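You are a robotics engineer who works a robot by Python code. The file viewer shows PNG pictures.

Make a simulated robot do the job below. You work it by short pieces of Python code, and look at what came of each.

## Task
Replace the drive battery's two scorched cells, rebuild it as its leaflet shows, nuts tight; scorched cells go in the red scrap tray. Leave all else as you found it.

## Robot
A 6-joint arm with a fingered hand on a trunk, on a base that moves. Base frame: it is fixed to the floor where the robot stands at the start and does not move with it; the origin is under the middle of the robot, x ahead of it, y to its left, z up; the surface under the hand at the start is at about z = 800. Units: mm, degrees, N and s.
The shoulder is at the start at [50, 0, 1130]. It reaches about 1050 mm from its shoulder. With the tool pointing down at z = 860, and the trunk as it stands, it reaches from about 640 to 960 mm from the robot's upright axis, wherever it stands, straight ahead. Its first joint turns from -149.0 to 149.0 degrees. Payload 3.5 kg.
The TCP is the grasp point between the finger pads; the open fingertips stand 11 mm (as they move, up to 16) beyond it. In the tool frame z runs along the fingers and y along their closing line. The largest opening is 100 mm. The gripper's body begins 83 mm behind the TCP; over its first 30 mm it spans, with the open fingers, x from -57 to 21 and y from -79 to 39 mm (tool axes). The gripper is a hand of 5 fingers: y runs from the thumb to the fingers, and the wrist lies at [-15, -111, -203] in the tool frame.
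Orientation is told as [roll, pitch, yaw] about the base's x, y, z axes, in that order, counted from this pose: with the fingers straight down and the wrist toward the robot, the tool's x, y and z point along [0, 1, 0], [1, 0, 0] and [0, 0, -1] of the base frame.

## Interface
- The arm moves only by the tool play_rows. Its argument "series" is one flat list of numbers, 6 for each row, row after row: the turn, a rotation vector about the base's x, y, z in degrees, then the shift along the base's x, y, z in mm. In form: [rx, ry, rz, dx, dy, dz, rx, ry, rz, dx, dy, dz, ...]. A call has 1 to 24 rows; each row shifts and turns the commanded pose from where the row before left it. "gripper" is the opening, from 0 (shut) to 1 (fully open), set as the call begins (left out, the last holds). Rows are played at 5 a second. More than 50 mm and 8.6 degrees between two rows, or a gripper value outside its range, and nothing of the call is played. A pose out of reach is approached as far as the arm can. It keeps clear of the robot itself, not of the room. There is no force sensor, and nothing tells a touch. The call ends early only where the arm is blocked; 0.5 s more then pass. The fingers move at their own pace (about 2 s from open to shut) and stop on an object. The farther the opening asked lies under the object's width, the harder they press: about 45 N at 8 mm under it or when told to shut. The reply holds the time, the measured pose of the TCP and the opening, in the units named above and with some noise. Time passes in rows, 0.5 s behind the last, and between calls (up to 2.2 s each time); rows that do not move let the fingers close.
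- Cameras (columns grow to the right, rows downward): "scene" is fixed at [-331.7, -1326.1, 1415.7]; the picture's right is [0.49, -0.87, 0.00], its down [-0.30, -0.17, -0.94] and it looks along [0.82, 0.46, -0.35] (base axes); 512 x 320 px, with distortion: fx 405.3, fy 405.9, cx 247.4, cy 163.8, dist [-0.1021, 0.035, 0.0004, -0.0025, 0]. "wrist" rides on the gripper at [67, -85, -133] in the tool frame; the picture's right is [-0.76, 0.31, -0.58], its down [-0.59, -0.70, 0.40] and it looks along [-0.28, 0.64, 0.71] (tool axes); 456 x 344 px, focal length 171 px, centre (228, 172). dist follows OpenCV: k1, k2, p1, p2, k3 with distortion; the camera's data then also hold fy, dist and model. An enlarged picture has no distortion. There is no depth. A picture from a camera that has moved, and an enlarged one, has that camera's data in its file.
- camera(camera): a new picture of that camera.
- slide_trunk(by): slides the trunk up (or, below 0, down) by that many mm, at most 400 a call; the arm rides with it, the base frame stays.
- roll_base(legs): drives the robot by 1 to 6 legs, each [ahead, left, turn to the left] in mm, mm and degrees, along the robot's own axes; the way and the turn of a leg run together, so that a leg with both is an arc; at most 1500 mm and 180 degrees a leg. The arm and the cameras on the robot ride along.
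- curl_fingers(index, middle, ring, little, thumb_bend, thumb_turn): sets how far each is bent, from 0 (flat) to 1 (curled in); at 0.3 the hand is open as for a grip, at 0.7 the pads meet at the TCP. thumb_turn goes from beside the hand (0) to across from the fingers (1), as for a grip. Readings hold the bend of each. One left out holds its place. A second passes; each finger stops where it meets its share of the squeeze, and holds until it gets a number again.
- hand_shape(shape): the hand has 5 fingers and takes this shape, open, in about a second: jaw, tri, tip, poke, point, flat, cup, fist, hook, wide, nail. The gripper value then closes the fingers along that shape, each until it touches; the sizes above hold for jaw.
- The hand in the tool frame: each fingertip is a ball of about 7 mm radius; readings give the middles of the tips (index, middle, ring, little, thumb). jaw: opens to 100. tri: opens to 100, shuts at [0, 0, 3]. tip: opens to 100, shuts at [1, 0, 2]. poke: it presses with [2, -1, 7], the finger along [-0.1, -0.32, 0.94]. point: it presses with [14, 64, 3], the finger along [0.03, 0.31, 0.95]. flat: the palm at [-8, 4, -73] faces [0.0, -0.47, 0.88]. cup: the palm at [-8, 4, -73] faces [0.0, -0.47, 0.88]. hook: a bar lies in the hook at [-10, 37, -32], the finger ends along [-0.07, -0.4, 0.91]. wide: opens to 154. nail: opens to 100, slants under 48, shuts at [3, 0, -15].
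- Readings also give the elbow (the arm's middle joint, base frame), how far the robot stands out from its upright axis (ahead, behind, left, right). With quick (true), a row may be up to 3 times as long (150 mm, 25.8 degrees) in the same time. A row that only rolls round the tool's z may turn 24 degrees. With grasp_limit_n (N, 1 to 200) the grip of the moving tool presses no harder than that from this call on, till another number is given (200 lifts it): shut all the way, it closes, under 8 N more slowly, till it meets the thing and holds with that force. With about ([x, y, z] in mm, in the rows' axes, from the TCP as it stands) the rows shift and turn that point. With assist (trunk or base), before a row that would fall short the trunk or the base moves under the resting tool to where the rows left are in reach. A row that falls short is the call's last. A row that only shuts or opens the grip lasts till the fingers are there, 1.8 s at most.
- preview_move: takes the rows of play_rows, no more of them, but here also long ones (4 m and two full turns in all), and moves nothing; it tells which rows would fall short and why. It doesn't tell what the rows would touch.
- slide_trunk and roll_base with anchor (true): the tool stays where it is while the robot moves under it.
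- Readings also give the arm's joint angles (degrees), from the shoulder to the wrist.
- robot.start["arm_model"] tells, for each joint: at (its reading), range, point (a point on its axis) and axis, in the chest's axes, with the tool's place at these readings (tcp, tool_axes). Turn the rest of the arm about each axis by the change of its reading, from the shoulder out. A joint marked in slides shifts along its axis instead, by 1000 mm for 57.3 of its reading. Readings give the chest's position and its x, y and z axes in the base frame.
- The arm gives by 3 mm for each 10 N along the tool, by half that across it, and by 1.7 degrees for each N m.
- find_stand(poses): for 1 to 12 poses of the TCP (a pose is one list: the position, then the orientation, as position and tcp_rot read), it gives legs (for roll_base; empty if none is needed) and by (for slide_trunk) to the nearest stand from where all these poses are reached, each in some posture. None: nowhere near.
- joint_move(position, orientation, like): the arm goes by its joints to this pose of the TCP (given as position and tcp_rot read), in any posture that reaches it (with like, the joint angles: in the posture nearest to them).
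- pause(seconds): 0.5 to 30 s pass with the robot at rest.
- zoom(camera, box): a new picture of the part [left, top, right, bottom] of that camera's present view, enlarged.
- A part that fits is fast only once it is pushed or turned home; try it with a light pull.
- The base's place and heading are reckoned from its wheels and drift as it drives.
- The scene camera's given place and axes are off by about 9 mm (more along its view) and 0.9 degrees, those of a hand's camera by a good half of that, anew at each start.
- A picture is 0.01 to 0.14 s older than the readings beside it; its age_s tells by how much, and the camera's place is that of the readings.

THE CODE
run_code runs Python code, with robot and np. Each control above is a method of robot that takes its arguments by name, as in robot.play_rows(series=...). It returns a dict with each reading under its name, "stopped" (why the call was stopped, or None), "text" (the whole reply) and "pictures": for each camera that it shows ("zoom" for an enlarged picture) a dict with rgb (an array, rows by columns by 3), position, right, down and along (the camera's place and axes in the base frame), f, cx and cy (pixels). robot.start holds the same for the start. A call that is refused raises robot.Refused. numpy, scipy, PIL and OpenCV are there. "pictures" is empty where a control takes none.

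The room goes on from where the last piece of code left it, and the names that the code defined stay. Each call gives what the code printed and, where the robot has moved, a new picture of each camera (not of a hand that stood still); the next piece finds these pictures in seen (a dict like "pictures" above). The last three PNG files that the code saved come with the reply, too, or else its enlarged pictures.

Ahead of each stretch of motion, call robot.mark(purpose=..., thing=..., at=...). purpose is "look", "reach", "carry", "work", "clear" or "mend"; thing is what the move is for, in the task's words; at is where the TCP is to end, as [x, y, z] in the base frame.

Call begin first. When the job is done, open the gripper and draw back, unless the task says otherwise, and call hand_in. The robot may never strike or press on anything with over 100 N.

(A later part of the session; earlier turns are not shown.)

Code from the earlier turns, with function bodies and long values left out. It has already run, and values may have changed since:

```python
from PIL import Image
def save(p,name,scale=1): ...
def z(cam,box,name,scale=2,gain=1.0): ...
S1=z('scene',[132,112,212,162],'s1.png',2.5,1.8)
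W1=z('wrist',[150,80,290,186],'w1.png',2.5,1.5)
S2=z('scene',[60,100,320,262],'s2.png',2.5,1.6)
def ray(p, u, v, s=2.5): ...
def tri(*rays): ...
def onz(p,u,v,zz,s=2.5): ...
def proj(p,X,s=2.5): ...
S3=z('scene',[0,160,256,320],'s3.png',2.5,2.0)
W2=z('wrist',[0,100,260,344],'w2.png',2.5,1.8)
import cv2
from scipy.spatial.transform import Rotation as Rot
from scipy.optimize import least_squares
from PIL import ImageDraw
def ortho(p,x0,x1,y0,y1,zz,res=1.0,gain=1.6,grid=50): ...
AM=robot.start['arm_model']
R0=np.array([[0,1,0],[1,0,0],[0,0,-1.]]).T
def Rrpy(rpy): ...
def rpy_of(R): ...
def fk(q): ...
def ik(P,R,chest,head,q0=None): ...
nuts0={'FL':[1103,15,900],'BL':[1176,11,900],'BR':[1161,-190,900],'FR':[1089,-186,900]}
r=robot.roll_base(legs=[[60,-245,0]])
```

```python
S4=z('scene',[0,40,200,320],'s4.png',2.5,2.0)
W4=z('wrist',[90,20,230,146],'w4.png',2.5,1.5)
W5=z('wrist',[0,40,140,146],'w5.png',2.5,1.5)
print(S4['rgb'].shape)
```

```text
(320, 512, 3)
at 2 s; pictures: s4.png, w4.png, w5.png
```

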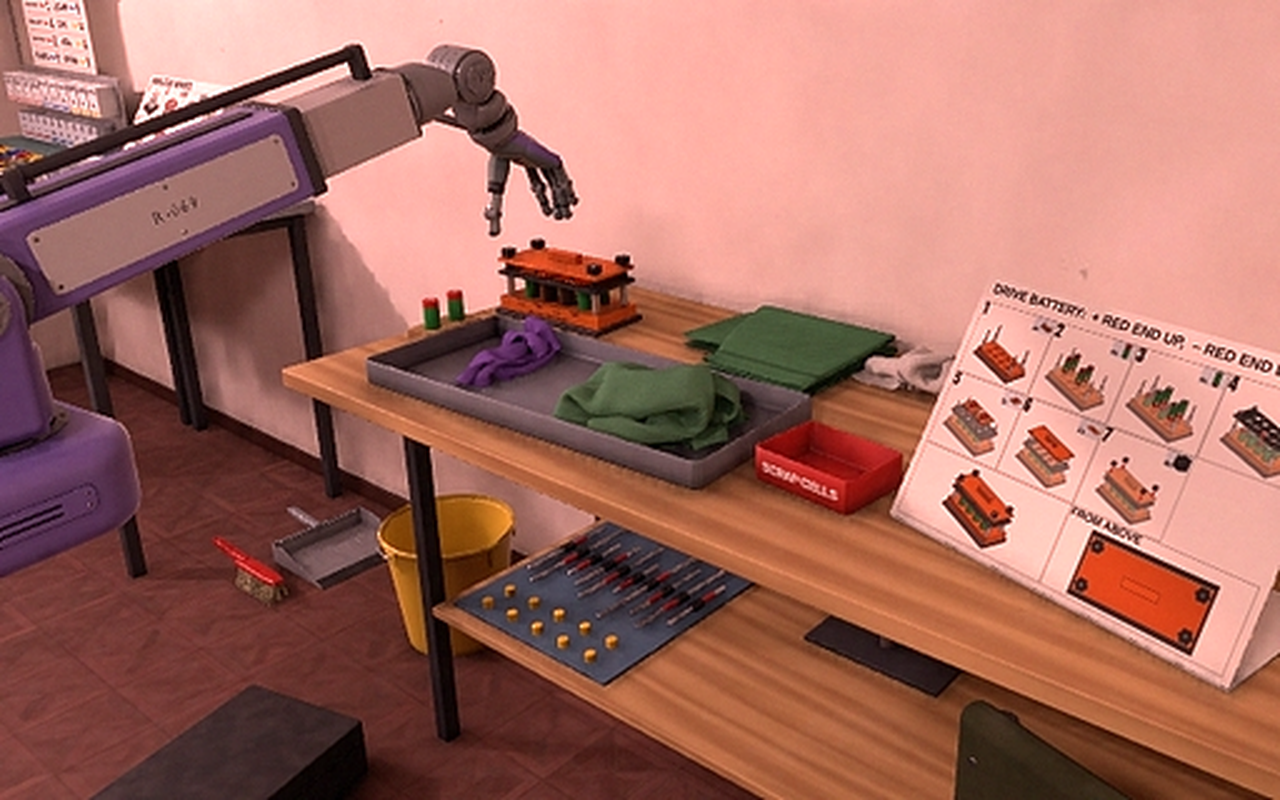

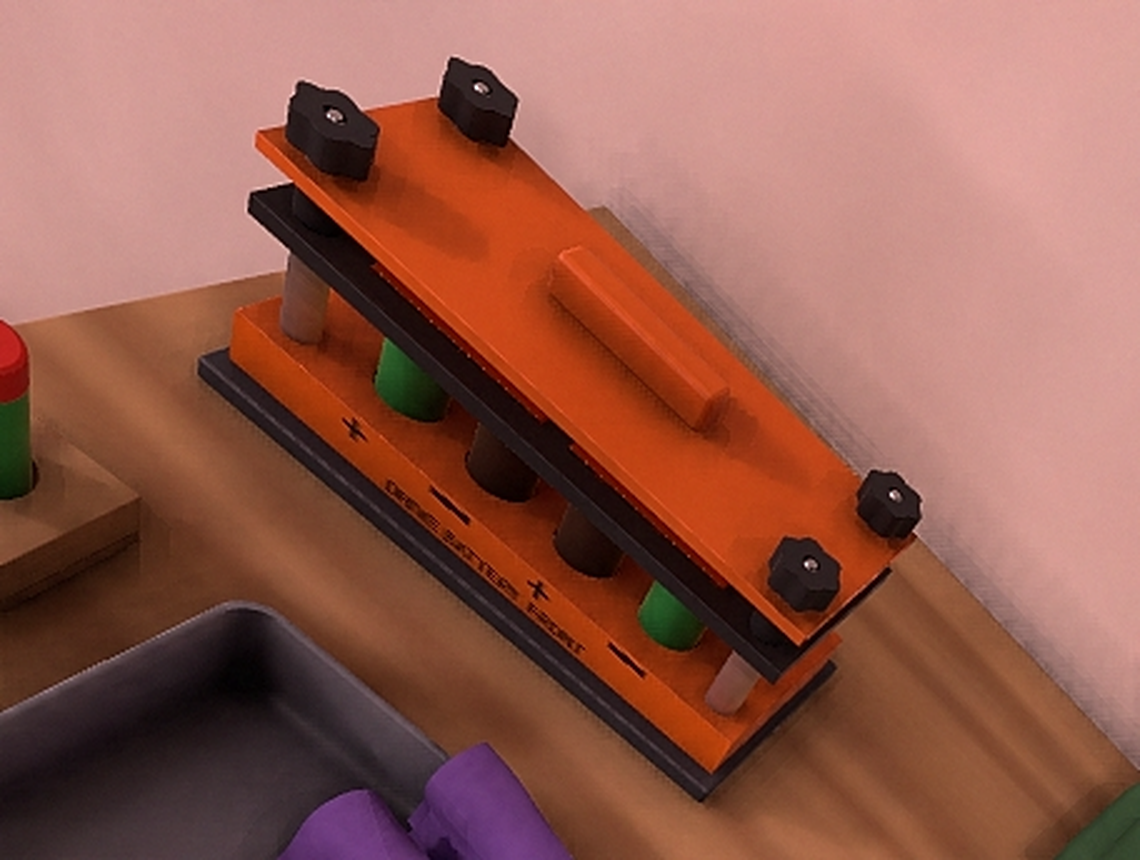

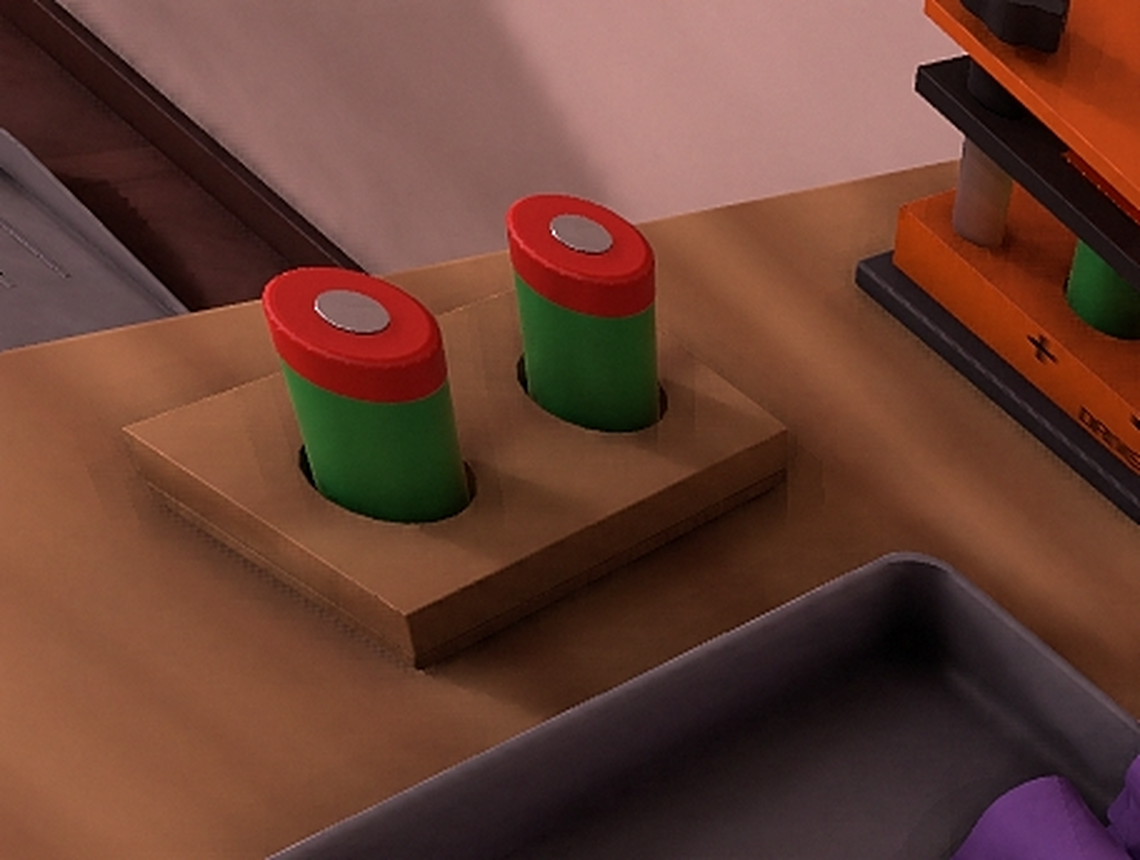

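```python
def ony(p,u,v,yy,s=2.5):
    o,d=ray(p,u,v,s); return o+d*(yy-o[1])/d[1]
for yy in (-300,-346,-400): print(yy,ony(S4,141,490,yy),ony(S4,128,435,yy),ony(S4,125,525,yy),ony(S4,0,577,yy))
pairs={'nutFL':((561,188),(335,117)),'nutBL':((632,113),(481,88)),'nutBR':((981,468),(895,496)),
'lidFL':((487,205),(257,131)),'baseFL top':((346,371),(198,358)),'plus1':((490,426),(354,430)),'plus3':((645,566),(539,589)),'blackFL':((452,254),(249,194))}
for k,(a,b) in pairs.items(): print(k,*tri(ray(W1,*a),ray(W4,*b)))
print('near',*tri(ray(W1,233,548),ray(W5,352,312)),'far',*tri(ray(W1,319,445),ray(W5,581,233)))
print('holder',*tri(ray(W1,199,745),ray(W5,411,614)),*tri(ray(W1,189,768),ray(W5,415,668)))
print('FR',*tri(ray(S1,786,323),ray(W4,810,565)))
print('table BL',onz(W4,603,207,790), onz(W4,1139,765,790))
```

```text
-300 [ 219.4 -300.   907.7] [ 218.7 -300.   967.5] [ 197.1 -300.   879.5] [  82.4 -300.   882.8]
-346 [ 194.7 -346.   930.5] [ 194.1 -346.   987.6] [ 173.4 -346.   903.5] [  63.9 -346.   906.7]
-400 [ 165.7 -400.   957.2] [ 165.1 -400.  1011.1] [ 145.6 -400.   931.7] [  42.1 -400.   934.7]
nutFL [1104.7   13.6  911.7] [1.1027724185559793, 1.1027724185560364]
nutBL [1177.6    9.5  911.1] [1.0477711458373837, 1.0477711458375516]
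nutBR [1164.8 -191.8  909.7] [0.8953719527286917, 0.8953719527288251]
lidFL [1092.8   30.   894.8] [0.4539795544807656, 0.4539795544806269]
baseFL top [1081.9   35.4  800.9] [0.5074835904593956, 0.5074835904595731]
plus1 [1088.8  -21.3  818.5] [1.161367875058744, 1.1613678750586405]
plus3 [1084.2 -105.9  818. ] [0.9123342387952772, 0.912334238795212]
blackFL [1091.4   29.8  871.2] [0.8097545967434651, 0.8097545967433903]
near [922.9  24.9 865. ] [1.3447820014666052, 1.344782001466659] far [977.1  24.2 865.1] [1.1471817172415342, 1.1471817172416112]
holder [896.8  -2.4 810.3] [0.14593893013608286, 0.145938930136101] [893.7  -5.1 797.3] [1.9107738551913889, 1.910773855191097]
FR [1089.9 -185.5  906.9] [3.4999692262474977, 3.49996922624729]
table BL [1364.3   31.7  790. ] [1311.2 -383.5  790. ]
at 2 s; pictures: none, as the robot has not moved
```

```python
robot.mark(purpose='reach',thing='drive battery',at=[1145,-303,1066])
r=robot.roll_base(legs=[[343,-8,0]])
print(r['text'])
r=robot.hand_shape(shape='tri')
print(r['text'])
```

```text
time_s: 4.7
position: [1143.1, -306.7, 1065.4]
tcp_rot: [-0.1, 0.0, 0.0]
opening: 100.2
shape: jaw
bend: [0.3, 0.3, 0.3, 0.3, 0.3, 0.98]
fingertips: [[6.0, 54.5, -0.3], [-11.5, 57.5, 4.4], [-28.3, 57.3, 0.3], [-42.9, 53.4, -20.8], [0.1, -58.0, 2.5]]
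joint angles: [6.5, 103.5, 0.0, 6.9, 4.2, -66.8, -6.8]
elbow: [932.5, -308.3, 1246.5]
trunk travel left (down, up): [-625.0, 85.0]
robot x, y, heading: [396.5, -254.5, -0.1]
stands out: [813.0, 347.0, 318.0, 318.0]
chest position: [401.9, -252.2, 1129.6]
chest axes: [[1.0, -0.0012, -0.001], [0.0012, 1.0, -0.0005], [0.001, 0.0005, 1.0]]
time_s: 5.6
position: [1142.2, -304.9, 1064.8]
tcp_rot: [-0.1, 0.0, 0.0]
opening: 99.8
shape: tri
bend: [0.31, 0.3, 0.92, 0.9, 0.29, 0.98]
fingertips: [[8.9, 55.8, -0.1], [-8.8, 56.7, 3.5], [-25.5, -15.6, -38.3], [-36.4, -12.8, -39.4], [0.1, -58.0, 2.5]]
joint angles: [6.5, 103.5, 0.0, 6.9, 4.2, -66.8, -6.8]
elbow: [932.5, -308.3, 1246.5]
trunk travel left (down, up): [-625.0, 85.0]
robot x, y, heading: [396.2, -254.4, -0.1]
stands out: [813.0, 347.0, 318.0, 318.0]
chest position: [401.5, -252.2, 1129.6]
chest axes: [[1.0, -0.0012, -0.0008], [0.0012, 1.0, -0.0005], [0.0008, 0.0005, 1.0]]
at 6 s; pictures: scene, wrist
```

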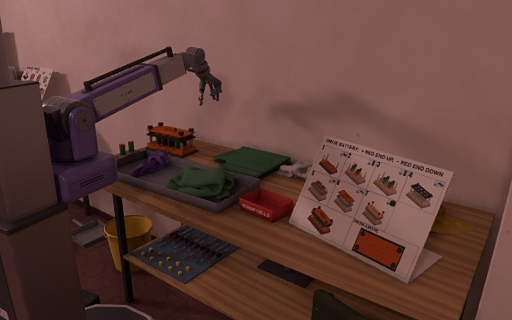

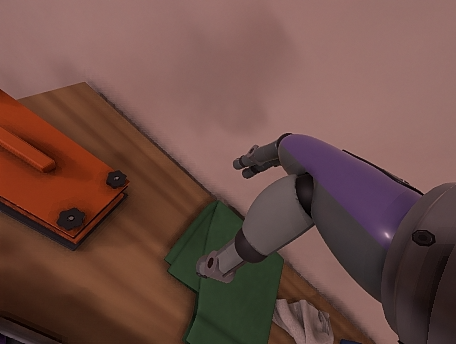

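```python
np.set_printoptions(precision=2,suppress=True)
for i in range(4):
    r=robot.camera(camera='wrist'); p=r['pictures']['wrist']; print(list(r.keys()) if i==0 else '',p['position'],p['along']*100,p['right']*100)
W6=z('wrist',[20,150,160,256],'w6.png',2.5,1.5)
W7=z('wrist',[0,60,300,344],'w7.png',2.5,1.5)
S5=z('scene',[150,30,270,115],'s5.png',2.5,1.8)
```

```text
['stopped', 'text', 'taken', 'pictures'] [1057.3 -239.1 1199.1] [ 64.01 -28.56 -71.32] [ 30.7  -75.59  57.82]
 [1057.3 -239.1 1199.1] [ 64.01 -28.56 -71.32] [ 30.7  -75.59  57.82]
 [1057.3 -239.1 1199.1] [ 64.01 -28.56 -71.32] [ 30.7  -75.59  57.82]
 [1057.3 -239.1 1199.1] [ 64.01 -28.56 -71.32] [ 30.7  -75.59  57.82]
at 6 s; pictures: w6.png, w7.png, s5.png
```

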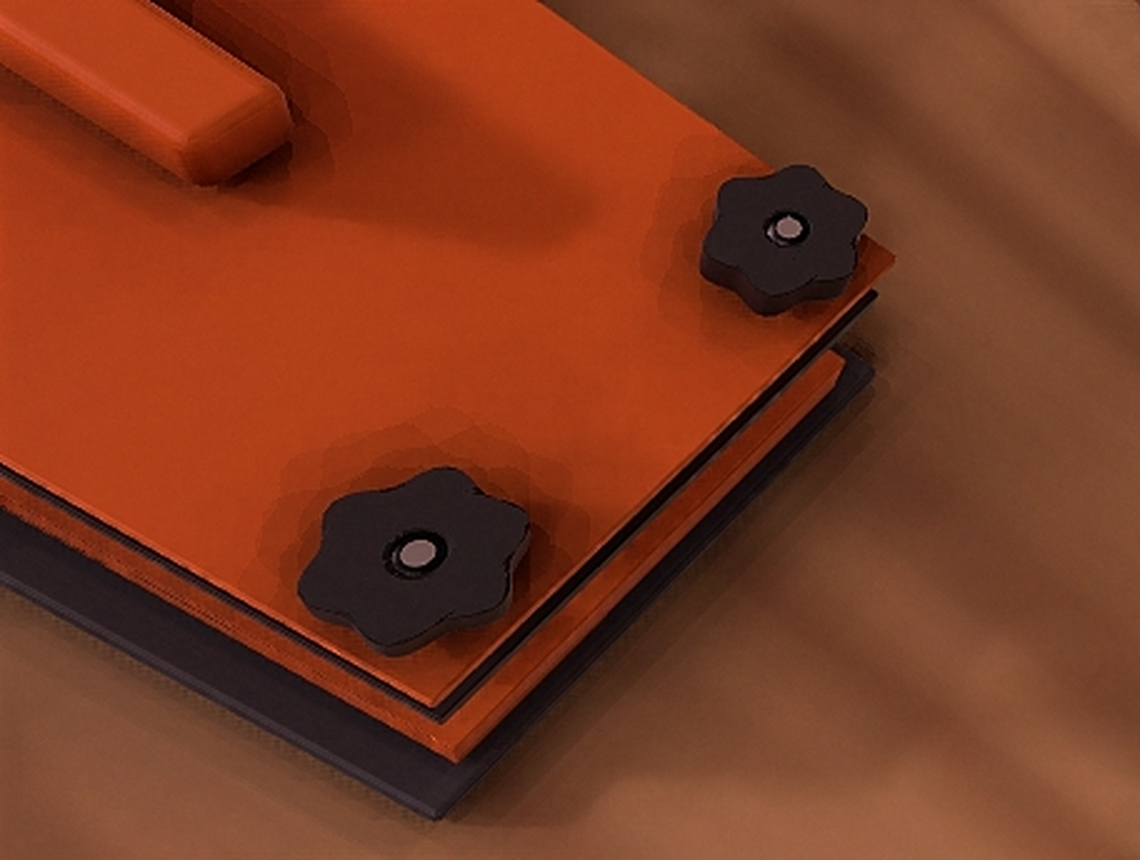

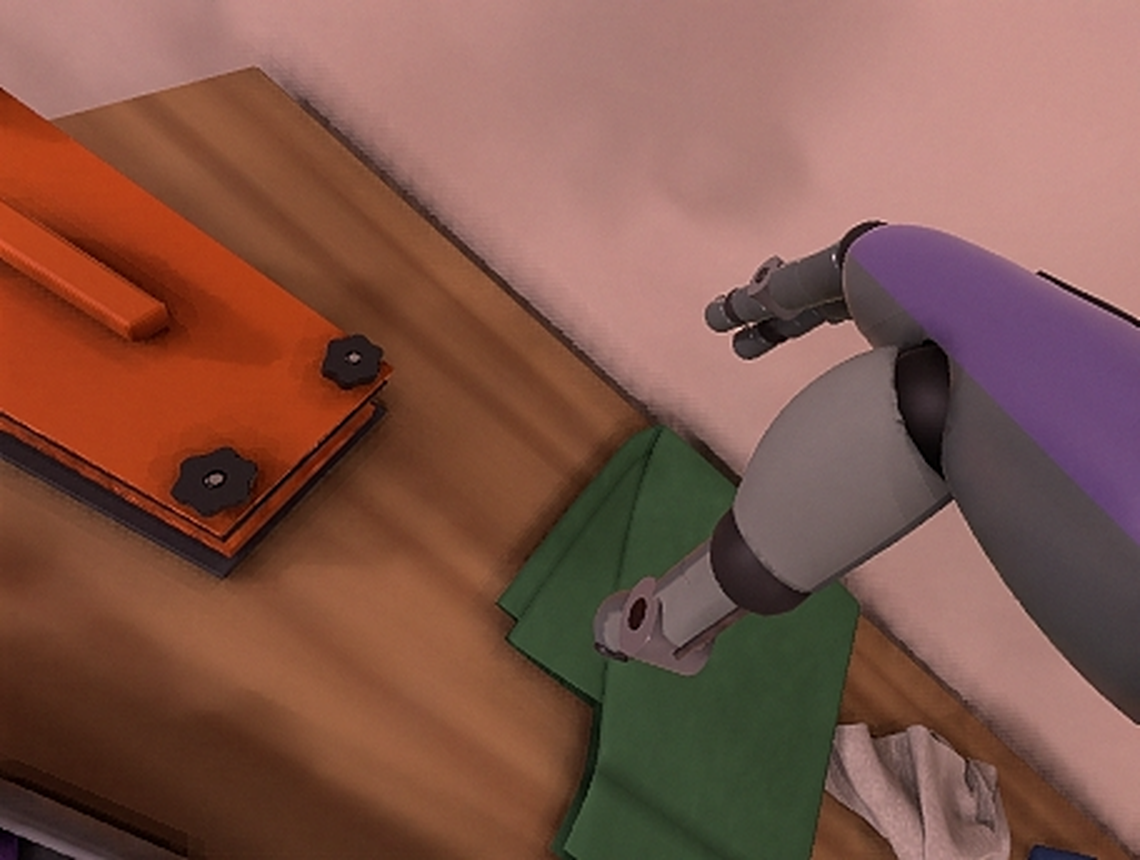

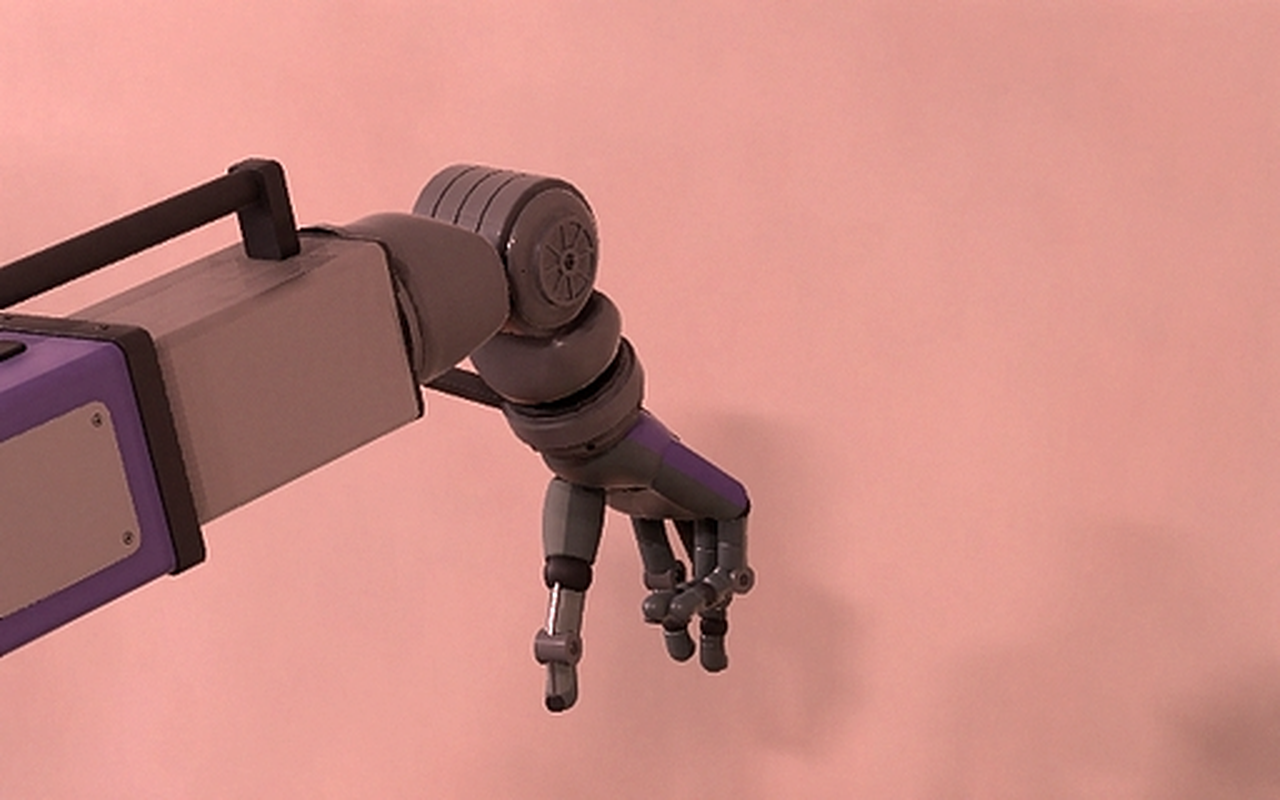

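```python
print('FR',*tri(ray(W6,418,552),ray(W4,810,565)),onz(W6,418,552,909))
print('BR',*tri(ray(W6,789,227),ray(W4,895,496),ray(W1,981,468)),onz(W6,789,227,909))
print('lidFR',*tri(ray(W6,433,701),ray(W4,802,640)),'lidBR',*tri(ray(W6,895,257),ray(W4,917,537)))
print('baseFR',*tri(ray(W6,436,818),ray(W4,703,800)))
print(W4['position'],W1['position'])
ortho(W6,1050,1200,-240,-100,909,res=0.15,grid=20).save('o1.png')
ortho(W7,950,1380,-520,60,793,res=0.6,grid=50).save('o2.png')
W8=z('wrist',[185,130,285,290],'w8.png',2.5,1.6)
st=r0=robot.start
cam0=robot.start['pictures']['wrist']; Rt=Rrpy(st['tcp_rot'])
print(Rt.T@(cam0['position']-np.array(st['position'])),Rt.T@cam0['right'],Rt.T@cam0['down'],Rt.T@cam0['along'])
```

```text
FR [1094.13 -186.11  907.76] [0.574676807880798, 0.5746768078808507] [1094.   -185.76  909.  ]
BR [1166.49 -191.54  909.02] [1.0272162247300562, 1.2231978208508254, 0.9446684260196531] [1167.14 -190.65  909.  ]
lidFR [1079.27 -200.08  889.91] [0.42735257593017234, 0.4273525759301695] lidBR [1180.13 -206.89  891.09] [0.6219022876304092, 0.6219022876303422]
baseFR [1068.69 -203.97  793.67] [0.7768962799425172, 0.7768962799425169]
[ 715.2 -230.5 1199.3] [ 658.7   16.7 1199.2]
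[  66.64  -82.38 -133.2 ] [-0.76  0.3  -0.58] [-0.59 -0.7   0.4 ] [-0.28  0.64  0.71]
at 6 s; pictures: o1.png, o2.png, w8.png
```

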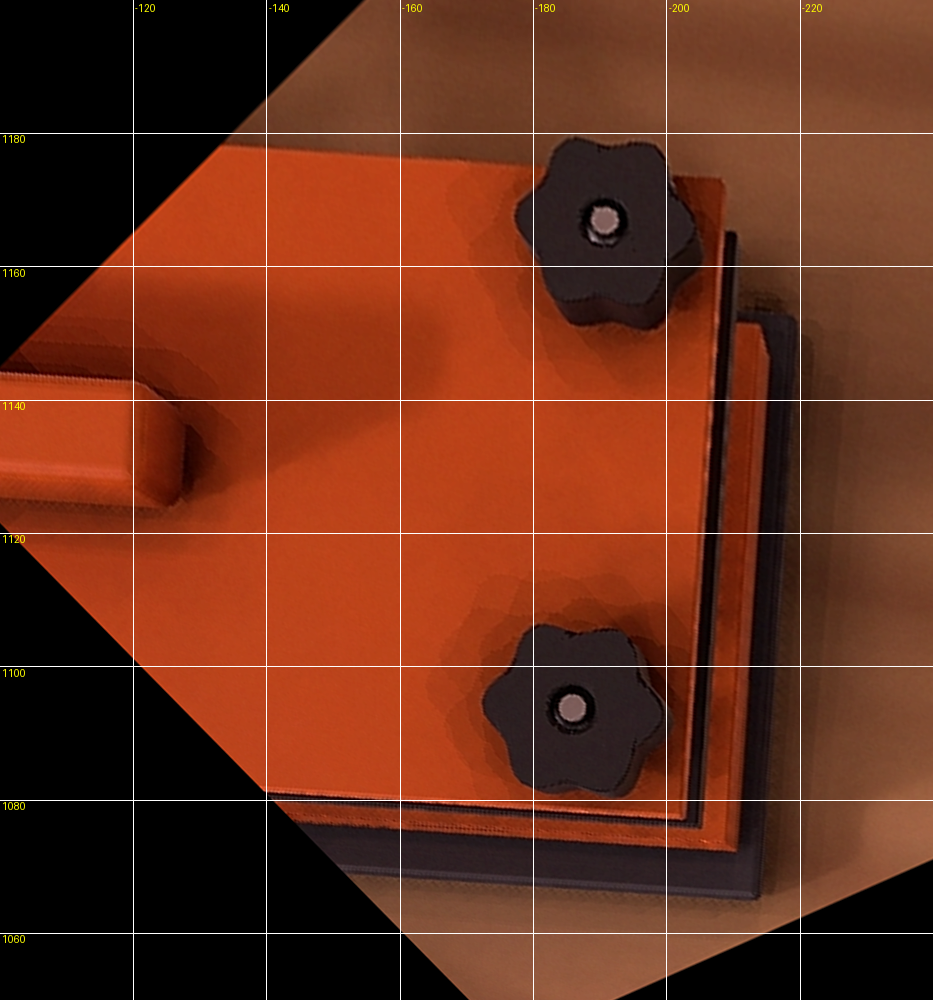

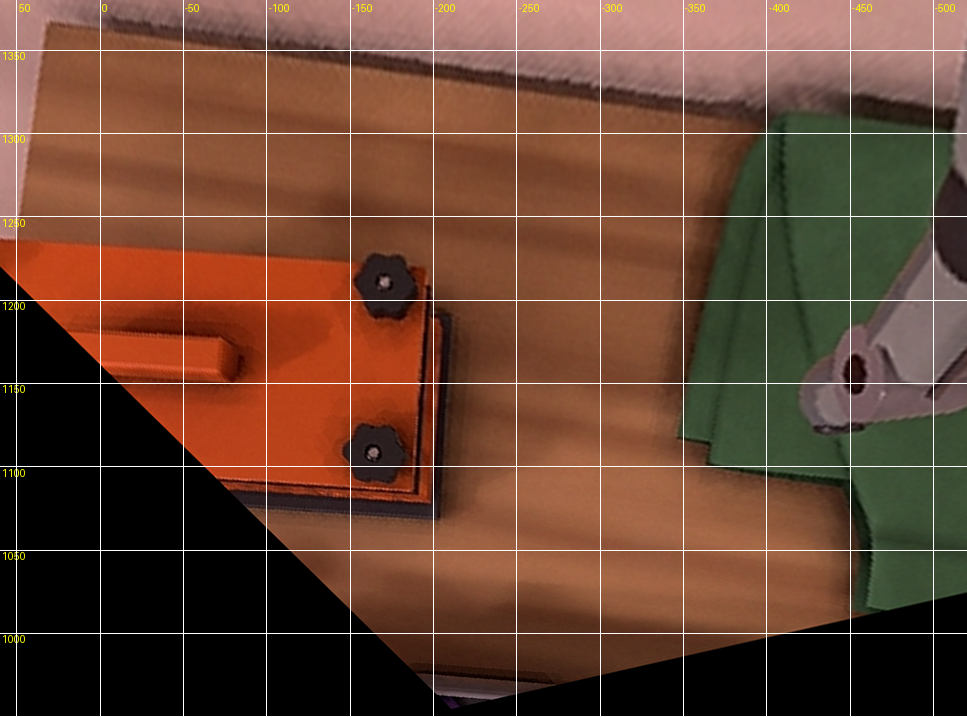

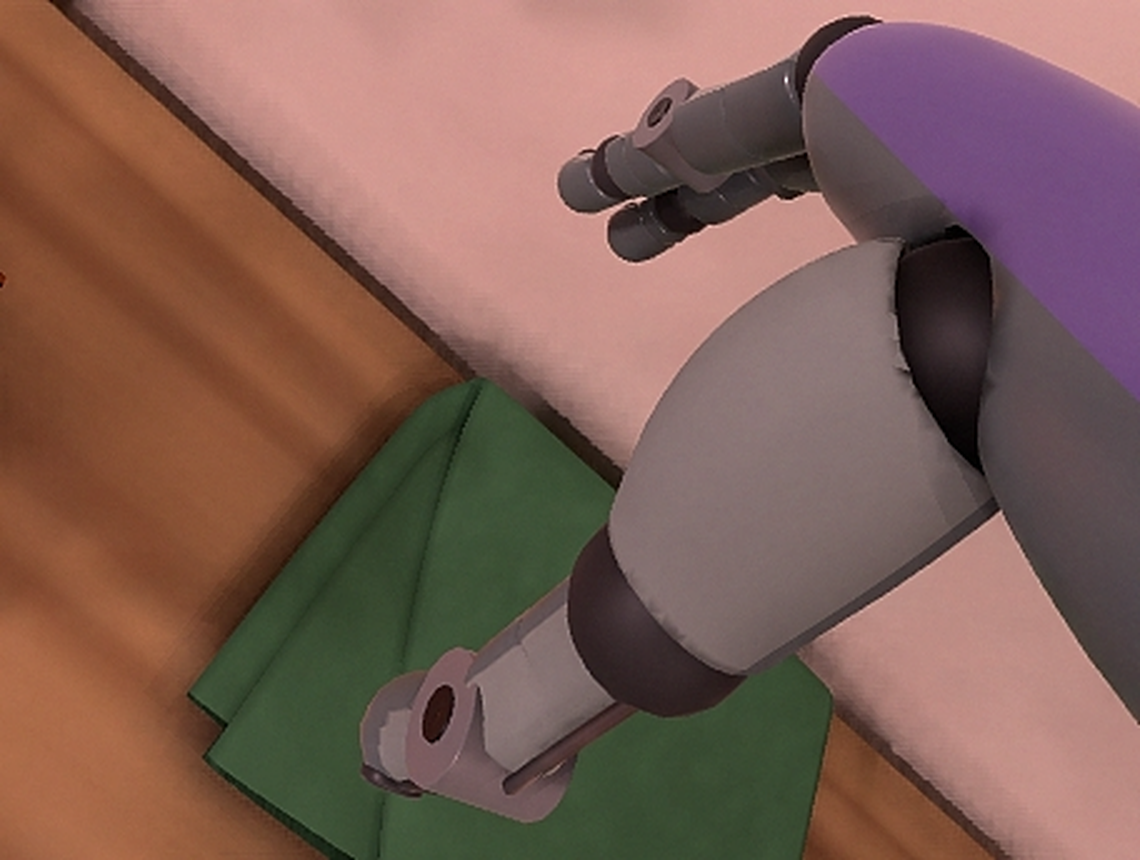

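```python
def ray(p,u,v,s=2.5):
    u=(u+0.5)/s; v=(v+0.5)/s
    d=np.array(p['along'])+np.array(p['right'])*(u-p['cx'])/p['f']+np.array(p['down'])*(v-p['cy'])/p['f']
    return np.array(p['position'],float), d/np.linalg.norm(d)
def proj(p,X,s=2.5):
    X=np.asarray(X,float)-np.array(p['position']); w=X@np.array(p['along'])
    u=p['cx']+p['f']*(X@np.array(p['right']))/w; v=p['cy']+p['f']*(X@np.array(p['down']))/w
    return np.stack([u*s-0.5,v*s-0.5],-1)
print('tips',proj(W8,np.array([1142.3,-306.3,1066.1])+(Rrpy([-0.1,0,0])@np.array([[8.9,55.8,-0.1],[-8.8,56.7,3.5],[0.1,-58,2.5]]).T).T))
class C: pass
cmd=C(); cmd.P=np.array([1142.5,-306.0,1065.5]); cmd.R=Rrpy([-0.07,0,0.02]); cmd.g=1.0
LOG=[]
def Ry(yaw): return Rrpy([0,0,yaw])
def rows_for(poses,P=None,R=None):
    P=cmd.P.copy() if P is None else P; R=cmd.R.copy() if R is None else R; out=[]
    for p,r in poses:
        rv=Rot.from_matrix(r@R.T).as_rotvec(degrees=True); out.append(np.r_[rv,np.array(p)-P]); P=np.array(p,float); R=r
    return np.array(out)
def show(r,tips=False):
    P=np.array(r['position']); R=Rrpy(r['tcp_rot'])
    e=Rot.from_matrix(R@cmd.R.T).as_rotvec(degrees=True)
    print('t',r['time_s'],'cmd',cmd.P.round(1),rpy_of(cmd.R).round(1),'| err',(P-cmd.P).round(1),e.round(2),'open',r['opening'],'stop',r['stopped'],'q',r['joint angles'],'chest z',r['chest position'][2])
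    if tips: print('  tips',r['fingertips'],'bend',r['bend'])
def play(poses,g=None,quiet=False,tips=False,**kw):
    r=None
    for i in range(0,len(poses),24):
        ch=poses[i:i+24]; rows=rows_for(ch); a=dict(series=[float(x) for x in rows.ravel()],**kw)
        if g is not None and i==0: a['gripper']=float(g); cmd.g=g
        r=robot.play_rows(**a)
        cmd.P=np.array(ch[-1][0],float); cmd.R=ch[-1][1].copy(); cmd.r=r
        LOG.append((cmd.P.copy(),cmd.R.copy(),{k:v for k,v in r.items() if k not in('pictures',)}))
        if r['stopped']:
            print('STOPPED',r['text']); raise RuntimeError('stopped')
    if not quiet: show(r,tips)
    return r
def path(wps,v=40,w=8.0,blend=25,P0=None,R0_=None,nmin=1):
    # smooth path through waypoints (pos, R); corners rounded; eased ends
    Ps=[cmd.P if P0 is None else np.array(P0,float)]+[np.array(p,float) for p,_ in wps]; Rs=[cmd.R if R0_ is None else R0_]+[r for _,r in wps]
    dense=[]; 
    for i in range(len(Ps)-1):
        rv=Rot.from_matrix(Rs[i+1]@Rs[i].T).as_rotvec()
        L=max(np.linalg.norm(Ps[i+1]-Ps[i])/v,np.degrees(np.linalg.norm(rv))/w,1e-3)
        n=max(2,int(L*40))
        for k in range(n): dense.append((Ps[i]+(Ps[i+1]-Ps[i])*k/n,Rot.from_rotvec(rv*k/n).as_matrix()@Rs[i]))
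    dense.append((Ps[-1],Rs[-1]))
    D=np.array([d[0] for d in dense]); N=len(D); h=int(blend/v*40)
    if h>0 and len(wps)>1:
        D2=D.copy()
        for k in range(N):
            hh=min(h,k,N-1-k); D2[k]=D[k-hh:k+hh+1].mean(0)
        D=D2
    T=(N-1)/40; n=max(nmin,int(np.ceil(T+ (1.0 if T>1.5 else 0))))
    if n>=3 and T>1.5:
        wt=np.ones(n); wt[0]=wt[-1]=0.5
    else: wt=np.ones(n)
    s=np.cumsum(wt)/wt.sum()
    return [(D[int(round(x*(N-1)))],dense[int(round(x*(N-1)))][1]) for x in s]
def prev(poses):
    rows=rows_for(poses); r=robot.preview_move(series=[float(x) for x in rows.ravel()]); print(r['text'][:900]); return r
VIEWS=[]
def view(name):
    p=robot.camera(camera='wrist')['pictures']['wrist']
    v=dict(name=name,P=cmd.P.copy(),R=cmd.R.copy(),pic=p,obs={}); VIEWS.append(v); return v
def zoom_at(p,X,half=38):
    u,v=proj(p,X,1)+0.5; hw=half; hh=half*344/456
    u=float(np.clip(u,hw,456-hw)); v=float(np.clip(v,hh,344-hh))
    return robot.zoom(camera='wrist',box=[u-hw,v-hh,u+hw,v+hh])['pictures']['zoom']
def norm_uv(p,u,v,s=1): return np.array([((u+0.5)/s-p['cx'])/p['f'],((v+0.5)/s-p['cy'])/p['f']])
v0=view('arrive')
v0['obs']['FR']=norm_uv(W6,418,552,2.5); v0['obs']['BR']=norm_uv(W6,789,227,2.5)
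v0['obs']['lFR']=norm_uv(W6,433,701,2.5); v0['obs']['lBR']=norm_uv(W6,895,257,2.5)
prev(path([([1094,-186,905],Ry(-93))]))
robot.mark(purpose='reach',thing='front right nut',at=[1094,-186,905])
r=play(path([([1110,-225,1000],Ry(-45))]),g=0.45,tips=True)
v1=view('half')
print(v1['pic']['position']-cmd.P)
```

```text
tips [[579.49 169.66]
 [628.58 221.08]
 [397.89 739.02]]
every row is in reach
fingertips at the last pose, as now bent (base frame): [[1099.0, -240.0, 906.0], [1081.0, -241.0, 902.0], [1069.0, -168.0, 944.0], [1058.0, -170.0, 946.0], [1096.0, -127.0, 903.0]]
t 8.2 cmd [1110. -225. 1000.] [  0.   0. -45.] | err [-0.6  0.7  0.6] [ 0.14 -0.   -0.  ] open 43.8 stop None q [-9.7, 97.4, 0.0, 5.8, -30.4, -75.8, 56.6] chest z 1129.6
  tips [[8.8, 29.0, 4.8], [-7.7, 30.2, 4.6], [-24.4, -16.8, -40.2], [-34.5, -15.4, -48.3], [-0.9, -29.9, 3.1]] bend [0.52, 0.52, 0.93, 0.96, 0.53, 1.0]
[-13.3 107.1 134. ]
at 8 s; pictures: scene, wrist
```

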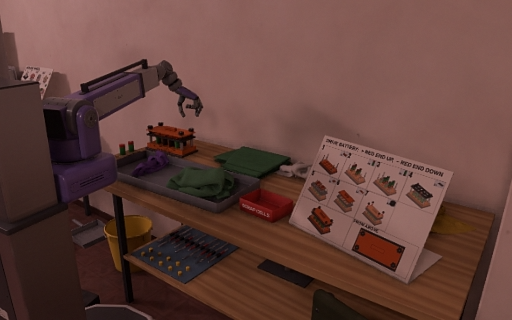

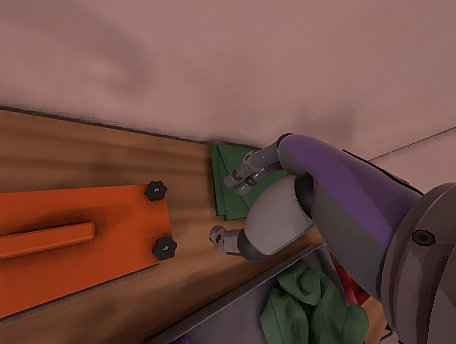

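```python
from scipy import ndimage as ndi
def find_disc(pz,X,rad=7,disc=2.0):
    a=np.asarray(pz['rgb']).astype(float); u,v=proj(pz,X,1)
    dist=(np.array(X)-pz['position'])@pz['along']; s=pz['f']/dist
    g=a[...,1]+a[...,2]
    yy,xx=np.mgrid[:a.shape[0],:a.shape[1]]
    m=(xx-u)**2+(yy-v)**2<(rad*s)**2
    gs=ndi.gaussian_filter(g,disc*s*0.5); k=np.argmax(np.where(m,gs,0)); v0_,u0=np.unravel_index(k,g.shape)
    m2=(xx-u0)**2+(yy-v0_)**2<(disc*s*2.2)**2
    hi=np.median(g[(xx-u0)**2+(yy-v0_)**2<(disc*s*0.5)**2]); lo=np.percentile(g[m2],30)
    b=(ndi.gaussian_filter(g,0.7)>(hi+lo)/2)&m2; b=ndi.binary_opening(b,iterations=2); lab,n=ndi.label(b); b=lab==lab[v0_,u0]
    return xx[b].mean(),yy[b].mean(),2*np.sqrt(b.sum()/np.pi)/s
def sheet(items,name,scale=1.5,gain=1.6,cols=2):
    ims=[]
    for pz,pts in items:
        im=Image.fromarray(np.clip(np.asarray(pz['rgb'])*gain,0,255).astype('uint8')); im=im.resize((int(im.width*scale),int(im.height*scale)),Image.LANCZOS); d=ImageDraw.Draw(im)
        for u,v in pts:
            x=(u+.5)*scale-.5; y=(v+.5)*scale-.5; d.line([(x-4,y),(x+4,y)],fill=(0,255,255)); d.line([(x,y-4),(x,y+4)],fill=(0,255,255))
        ims.append(im)
    w=max(i.width for i in ims); h=max(i.height for i in ims); cols=min(cols,len(ims)); rows=-(-len(ims)//cols)
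    S=Image.new('RGB',(w*cols,h*rows))
    for i,im in enumerate(ims): S.paste(im,((i%cols)*w,(i//cols)*h))
    S.save(name)
PT={'FR':np.array([1094.1,-186.1,908.5]),'BR':np.array([1166.8,-191,909]),'FL':np.array([1107,14,909.]),'BL':np.array([1180,9.5,909.])}
def obs_studs(v,names,out='sh.png'):
    items=[]
    for k in names:
        pz=zoom_at(v['pic'],PT[k]); u,w,dia=find_disc(pz,PT[k]); v['obs'][k]=norm_uv(pz,u,w); v.setdefault('z',{})[k]=pz; items.append((pz,[(u,w)])); print(k,u,w,dia,proj(pz,PT[k],1))
    sheet(items,out)
obs_studs(v1,['FR','BR'])
```

```text
FR 247.12887828162292 190.72076372315036 4.595105285655387 [227.45 171.61]
BR 244.24522292993632 187.05414012738854 4.391512321063536 [227.47 171.71]
at 8 s; pictures: sh.png
```

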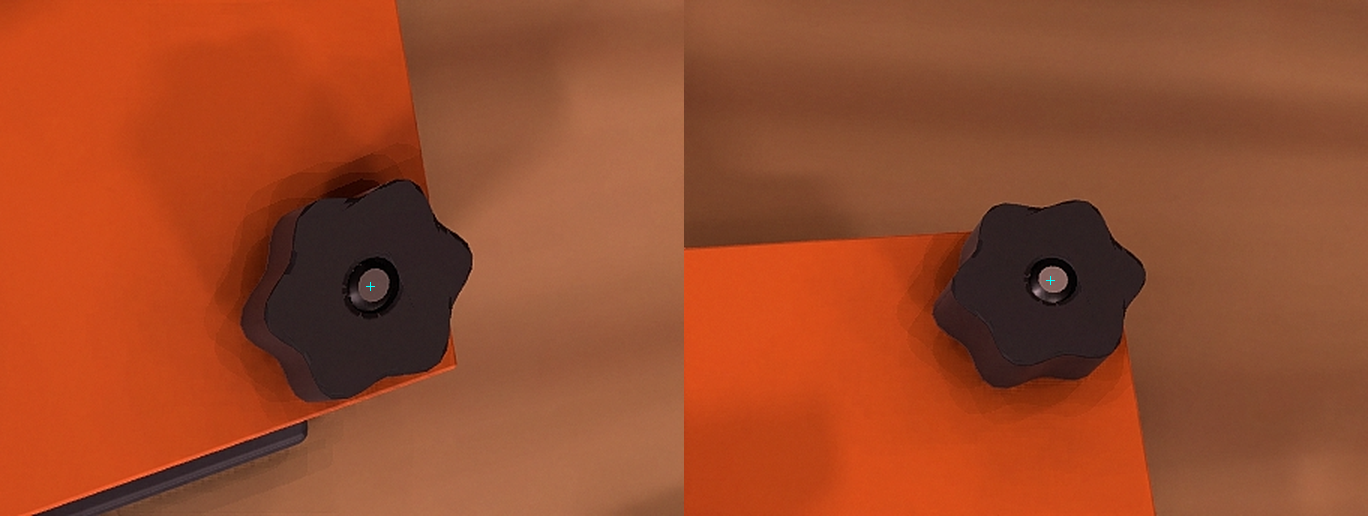

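```python
def samp(pz,P,img=None):
    uv=proj(pz,P,1); a=img if img is not None else np.asarray(pz['rgb']).astype(float).sum(-1)
    return ndi.map_coordinates(a,[uv[...,1],uv[...,0]],order=1,mode='nearest')
def find_circle(pz,X,rads=(1.8,2.0,2.2),search=7,sign=1,ch=(0,1,1),dr=0.25,cap=None):
    # bright disc (sign=1) of a horizontal circle near X; returns point on plane z=X[2], radius
    a=ndi.gaussian_filter(np.asarray(pz['rgb']).astype(float)@np.array(ch,float),0.8)
    th=np.linspace(0,2*np.pi,48,endpoint=False); e=np.stack([np.cos(th),np.sin(th),0*th],-1)
    c=np.array(X,float); best=None
    for srch,st in ((search,min(0.3,dr*1.2) if search<9 else 0.5),(0.5,0.05)):
        g=np.arange(-srch,srch+1e-6,st); G=np.stack(np.meshgrid(g,g,[0.],indexing='ij'),-1).reshape(-1,3)+c
        best=None
        for rr in (rads if st>0.1 else np.arange(r_-0.2,r_+0.21,0.05)):
            d=sign*(samp(pz,G[:,None]+e*(rr-dr),a)-samp(pz,G[:,None]+e*(rr+dr),a))
            sc=(np.sign(d)*np.sqrt(np.abs(d))).mean(1); k=np.argmax(sc)
            if best is None or sc[k]>best[0]: best=(sc[k],G[k],rr)
        c=best[1]; r_=best[2]
    return c,r_,best[0]
def obs_studs(v,names,out='sh.png',save_=True):
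    items=[]
    for k in names:
        pz=v.setdefault('z',{}).get(k) or zoom_at(v['pic'],PT[k]); v['z'][k]=pz
        c,rr,sc=find_circle(pz,PT[k]); u,w=proj(pz,c,1); v['obs'][k]=norm_uv(pz,u,w); items.append((pz,[(u,w)])); print(k,c,rr,round(sc,1))
    if save_: sheet(items,out)
v0['z']={'FR':W6,'BR':W6}
obs_studs(v0,['FR','BR'],save_=False); obs_studs(v1,['FR','BR'],save_=False)
v1['obs']['lFR']=norm_uv(v1['z']['FR'],456,365,1.5)
r=play(path([([1094,-187,940],Ry(-93))]),tips=True)
v2=view('overFR')
obs_studs(v2,['FR','BR'])
```

```text
FR [1093.9 -186.   908.5] 2.0500000000000003 8.3
BR [1167.05 -191.    909.  ] 2.0500000000000003 7.3
FR [1089.45 -189.35  908.5 ] 2.0500000000000003 7.8
BR [1163.05 -194.15  909.  ] 2.0500000000000003 9.2
t 10.0 cmd [1094. -187.  940.] [  0.   0. -93.] | err [-0.2  1.   0.6] [ 0.19 -0.11 -0.2 ] open 43.8 stop None q [-15.7, 91.4, 0.0, 10.2, -35.4, -102.2, 104.8] chest z 1129.6
  tips [[8.8, 29.0, 4.8], [-7.7, 30.2, 4.6], [-24.4, -16.8, -40.2], [-34.5, -15.4, -48.3], [-0.9, -29.9, 3.1]] bend [0.52, 0.52, 0.93, 0.96, 0.53, 1.0]
FR [1096.3 -183.   908.5] 1.8000000000000003 2.0
BR [1170.9  -191.35  909.  ] 1.8000000000000003 1.9
at 10 s; pictures: scene, wrist, sh.png
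```

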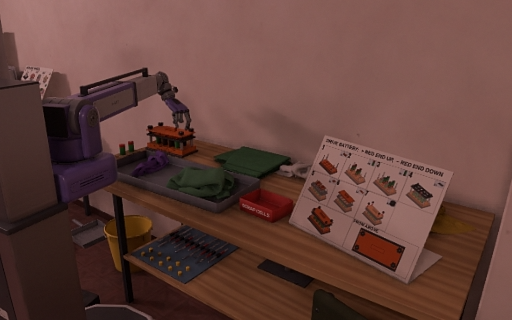

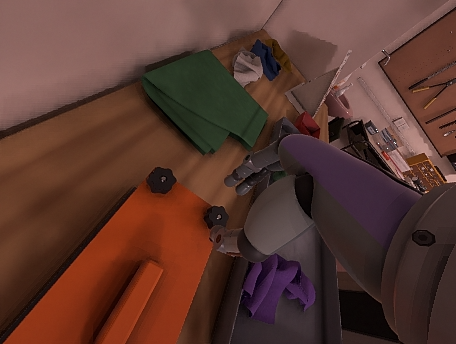

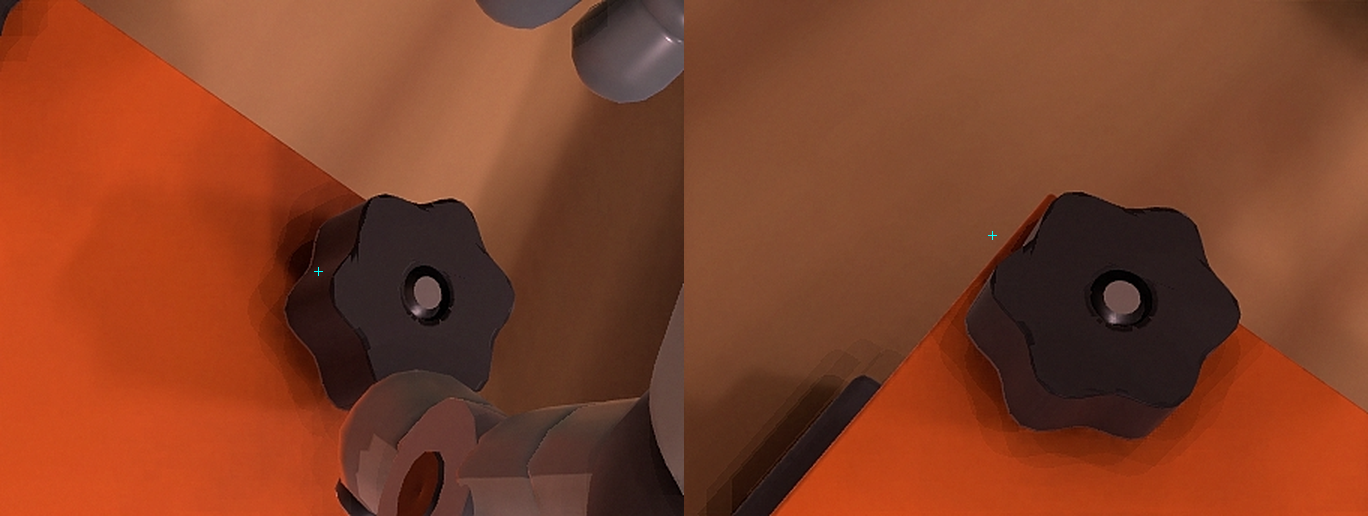

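```python
def obs_studs(v,names,out='sh.png',save_=True,search=14):
    items=[]
    for k in names:
        pz=v.setdefault('z',{}).get(k) or zoom_at(v['pic'],PT[k]); v['z'][k]=pz
        c,rr,sc=find_circle(pz,PT[k],search=search); u,w=proj(pz,c,1); v['obs'][k]=norm_uv(pz,u,w); items.append((pz,[(u,w)])); print(k,c,round(rr,2),round(sc,1))
    if save_: sheet(items,out)
obs_studs(v2,['FR','BR'],save_=False)
def camR(p): return np.stack([p['right'],p['down'],p['along']],1)
for v in VIEWS:
    print(v['name'],v['R'].T@(v['pic']['position']-v['P']),(v['R'].T@camR(v['pic'])).T.round(4).tolist())
Rc0=Rot.from_matrix([v['R'].T@camR(v['pic']) for v in VIEWS]).mean().as_matrix(); tc0=np.array([67,-85,-133.])
Wt=zoom_at(v2['pic'],cmd.P+cmd.R@np.array([0,5,4]),half=52); 
tips=np.array(cmd.r['fingertips'])[[0,1,4]]
sheet([(Wt,[tuple(x) for x in proj(Wt,cmd.P+tips@cmd.R.T,1)])],'t.png',scale=2.5)
```

```text
FR [1081.2 -188.   908.5] 2.05 8.2
BR [1155.85 -192.95  909.  ] 2.05 8.0
arrive [  66.77  -85.18 -133.68] [[-0.7567, 0.3067, -0.5773], [-0.5884, -0.7045, 0.3969], [-0.285, 0.64, 0.7135]]
half [  66.33  -85.14 -134.  ] [[-0.758, 0.3055, -0.5763], [-0.5875, -0.7035, 0.4], [-0.2832, 0.6417, 0.7126]]
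overFR [  65.95  -84.87 -135.8 ] [[-0.7605, 0.3035, -0.574], [-0.5832, -0.7082, 0.3981], [-0.2856, 0.6375, 0.7156]]
at 10 s; pictures: t.png
```

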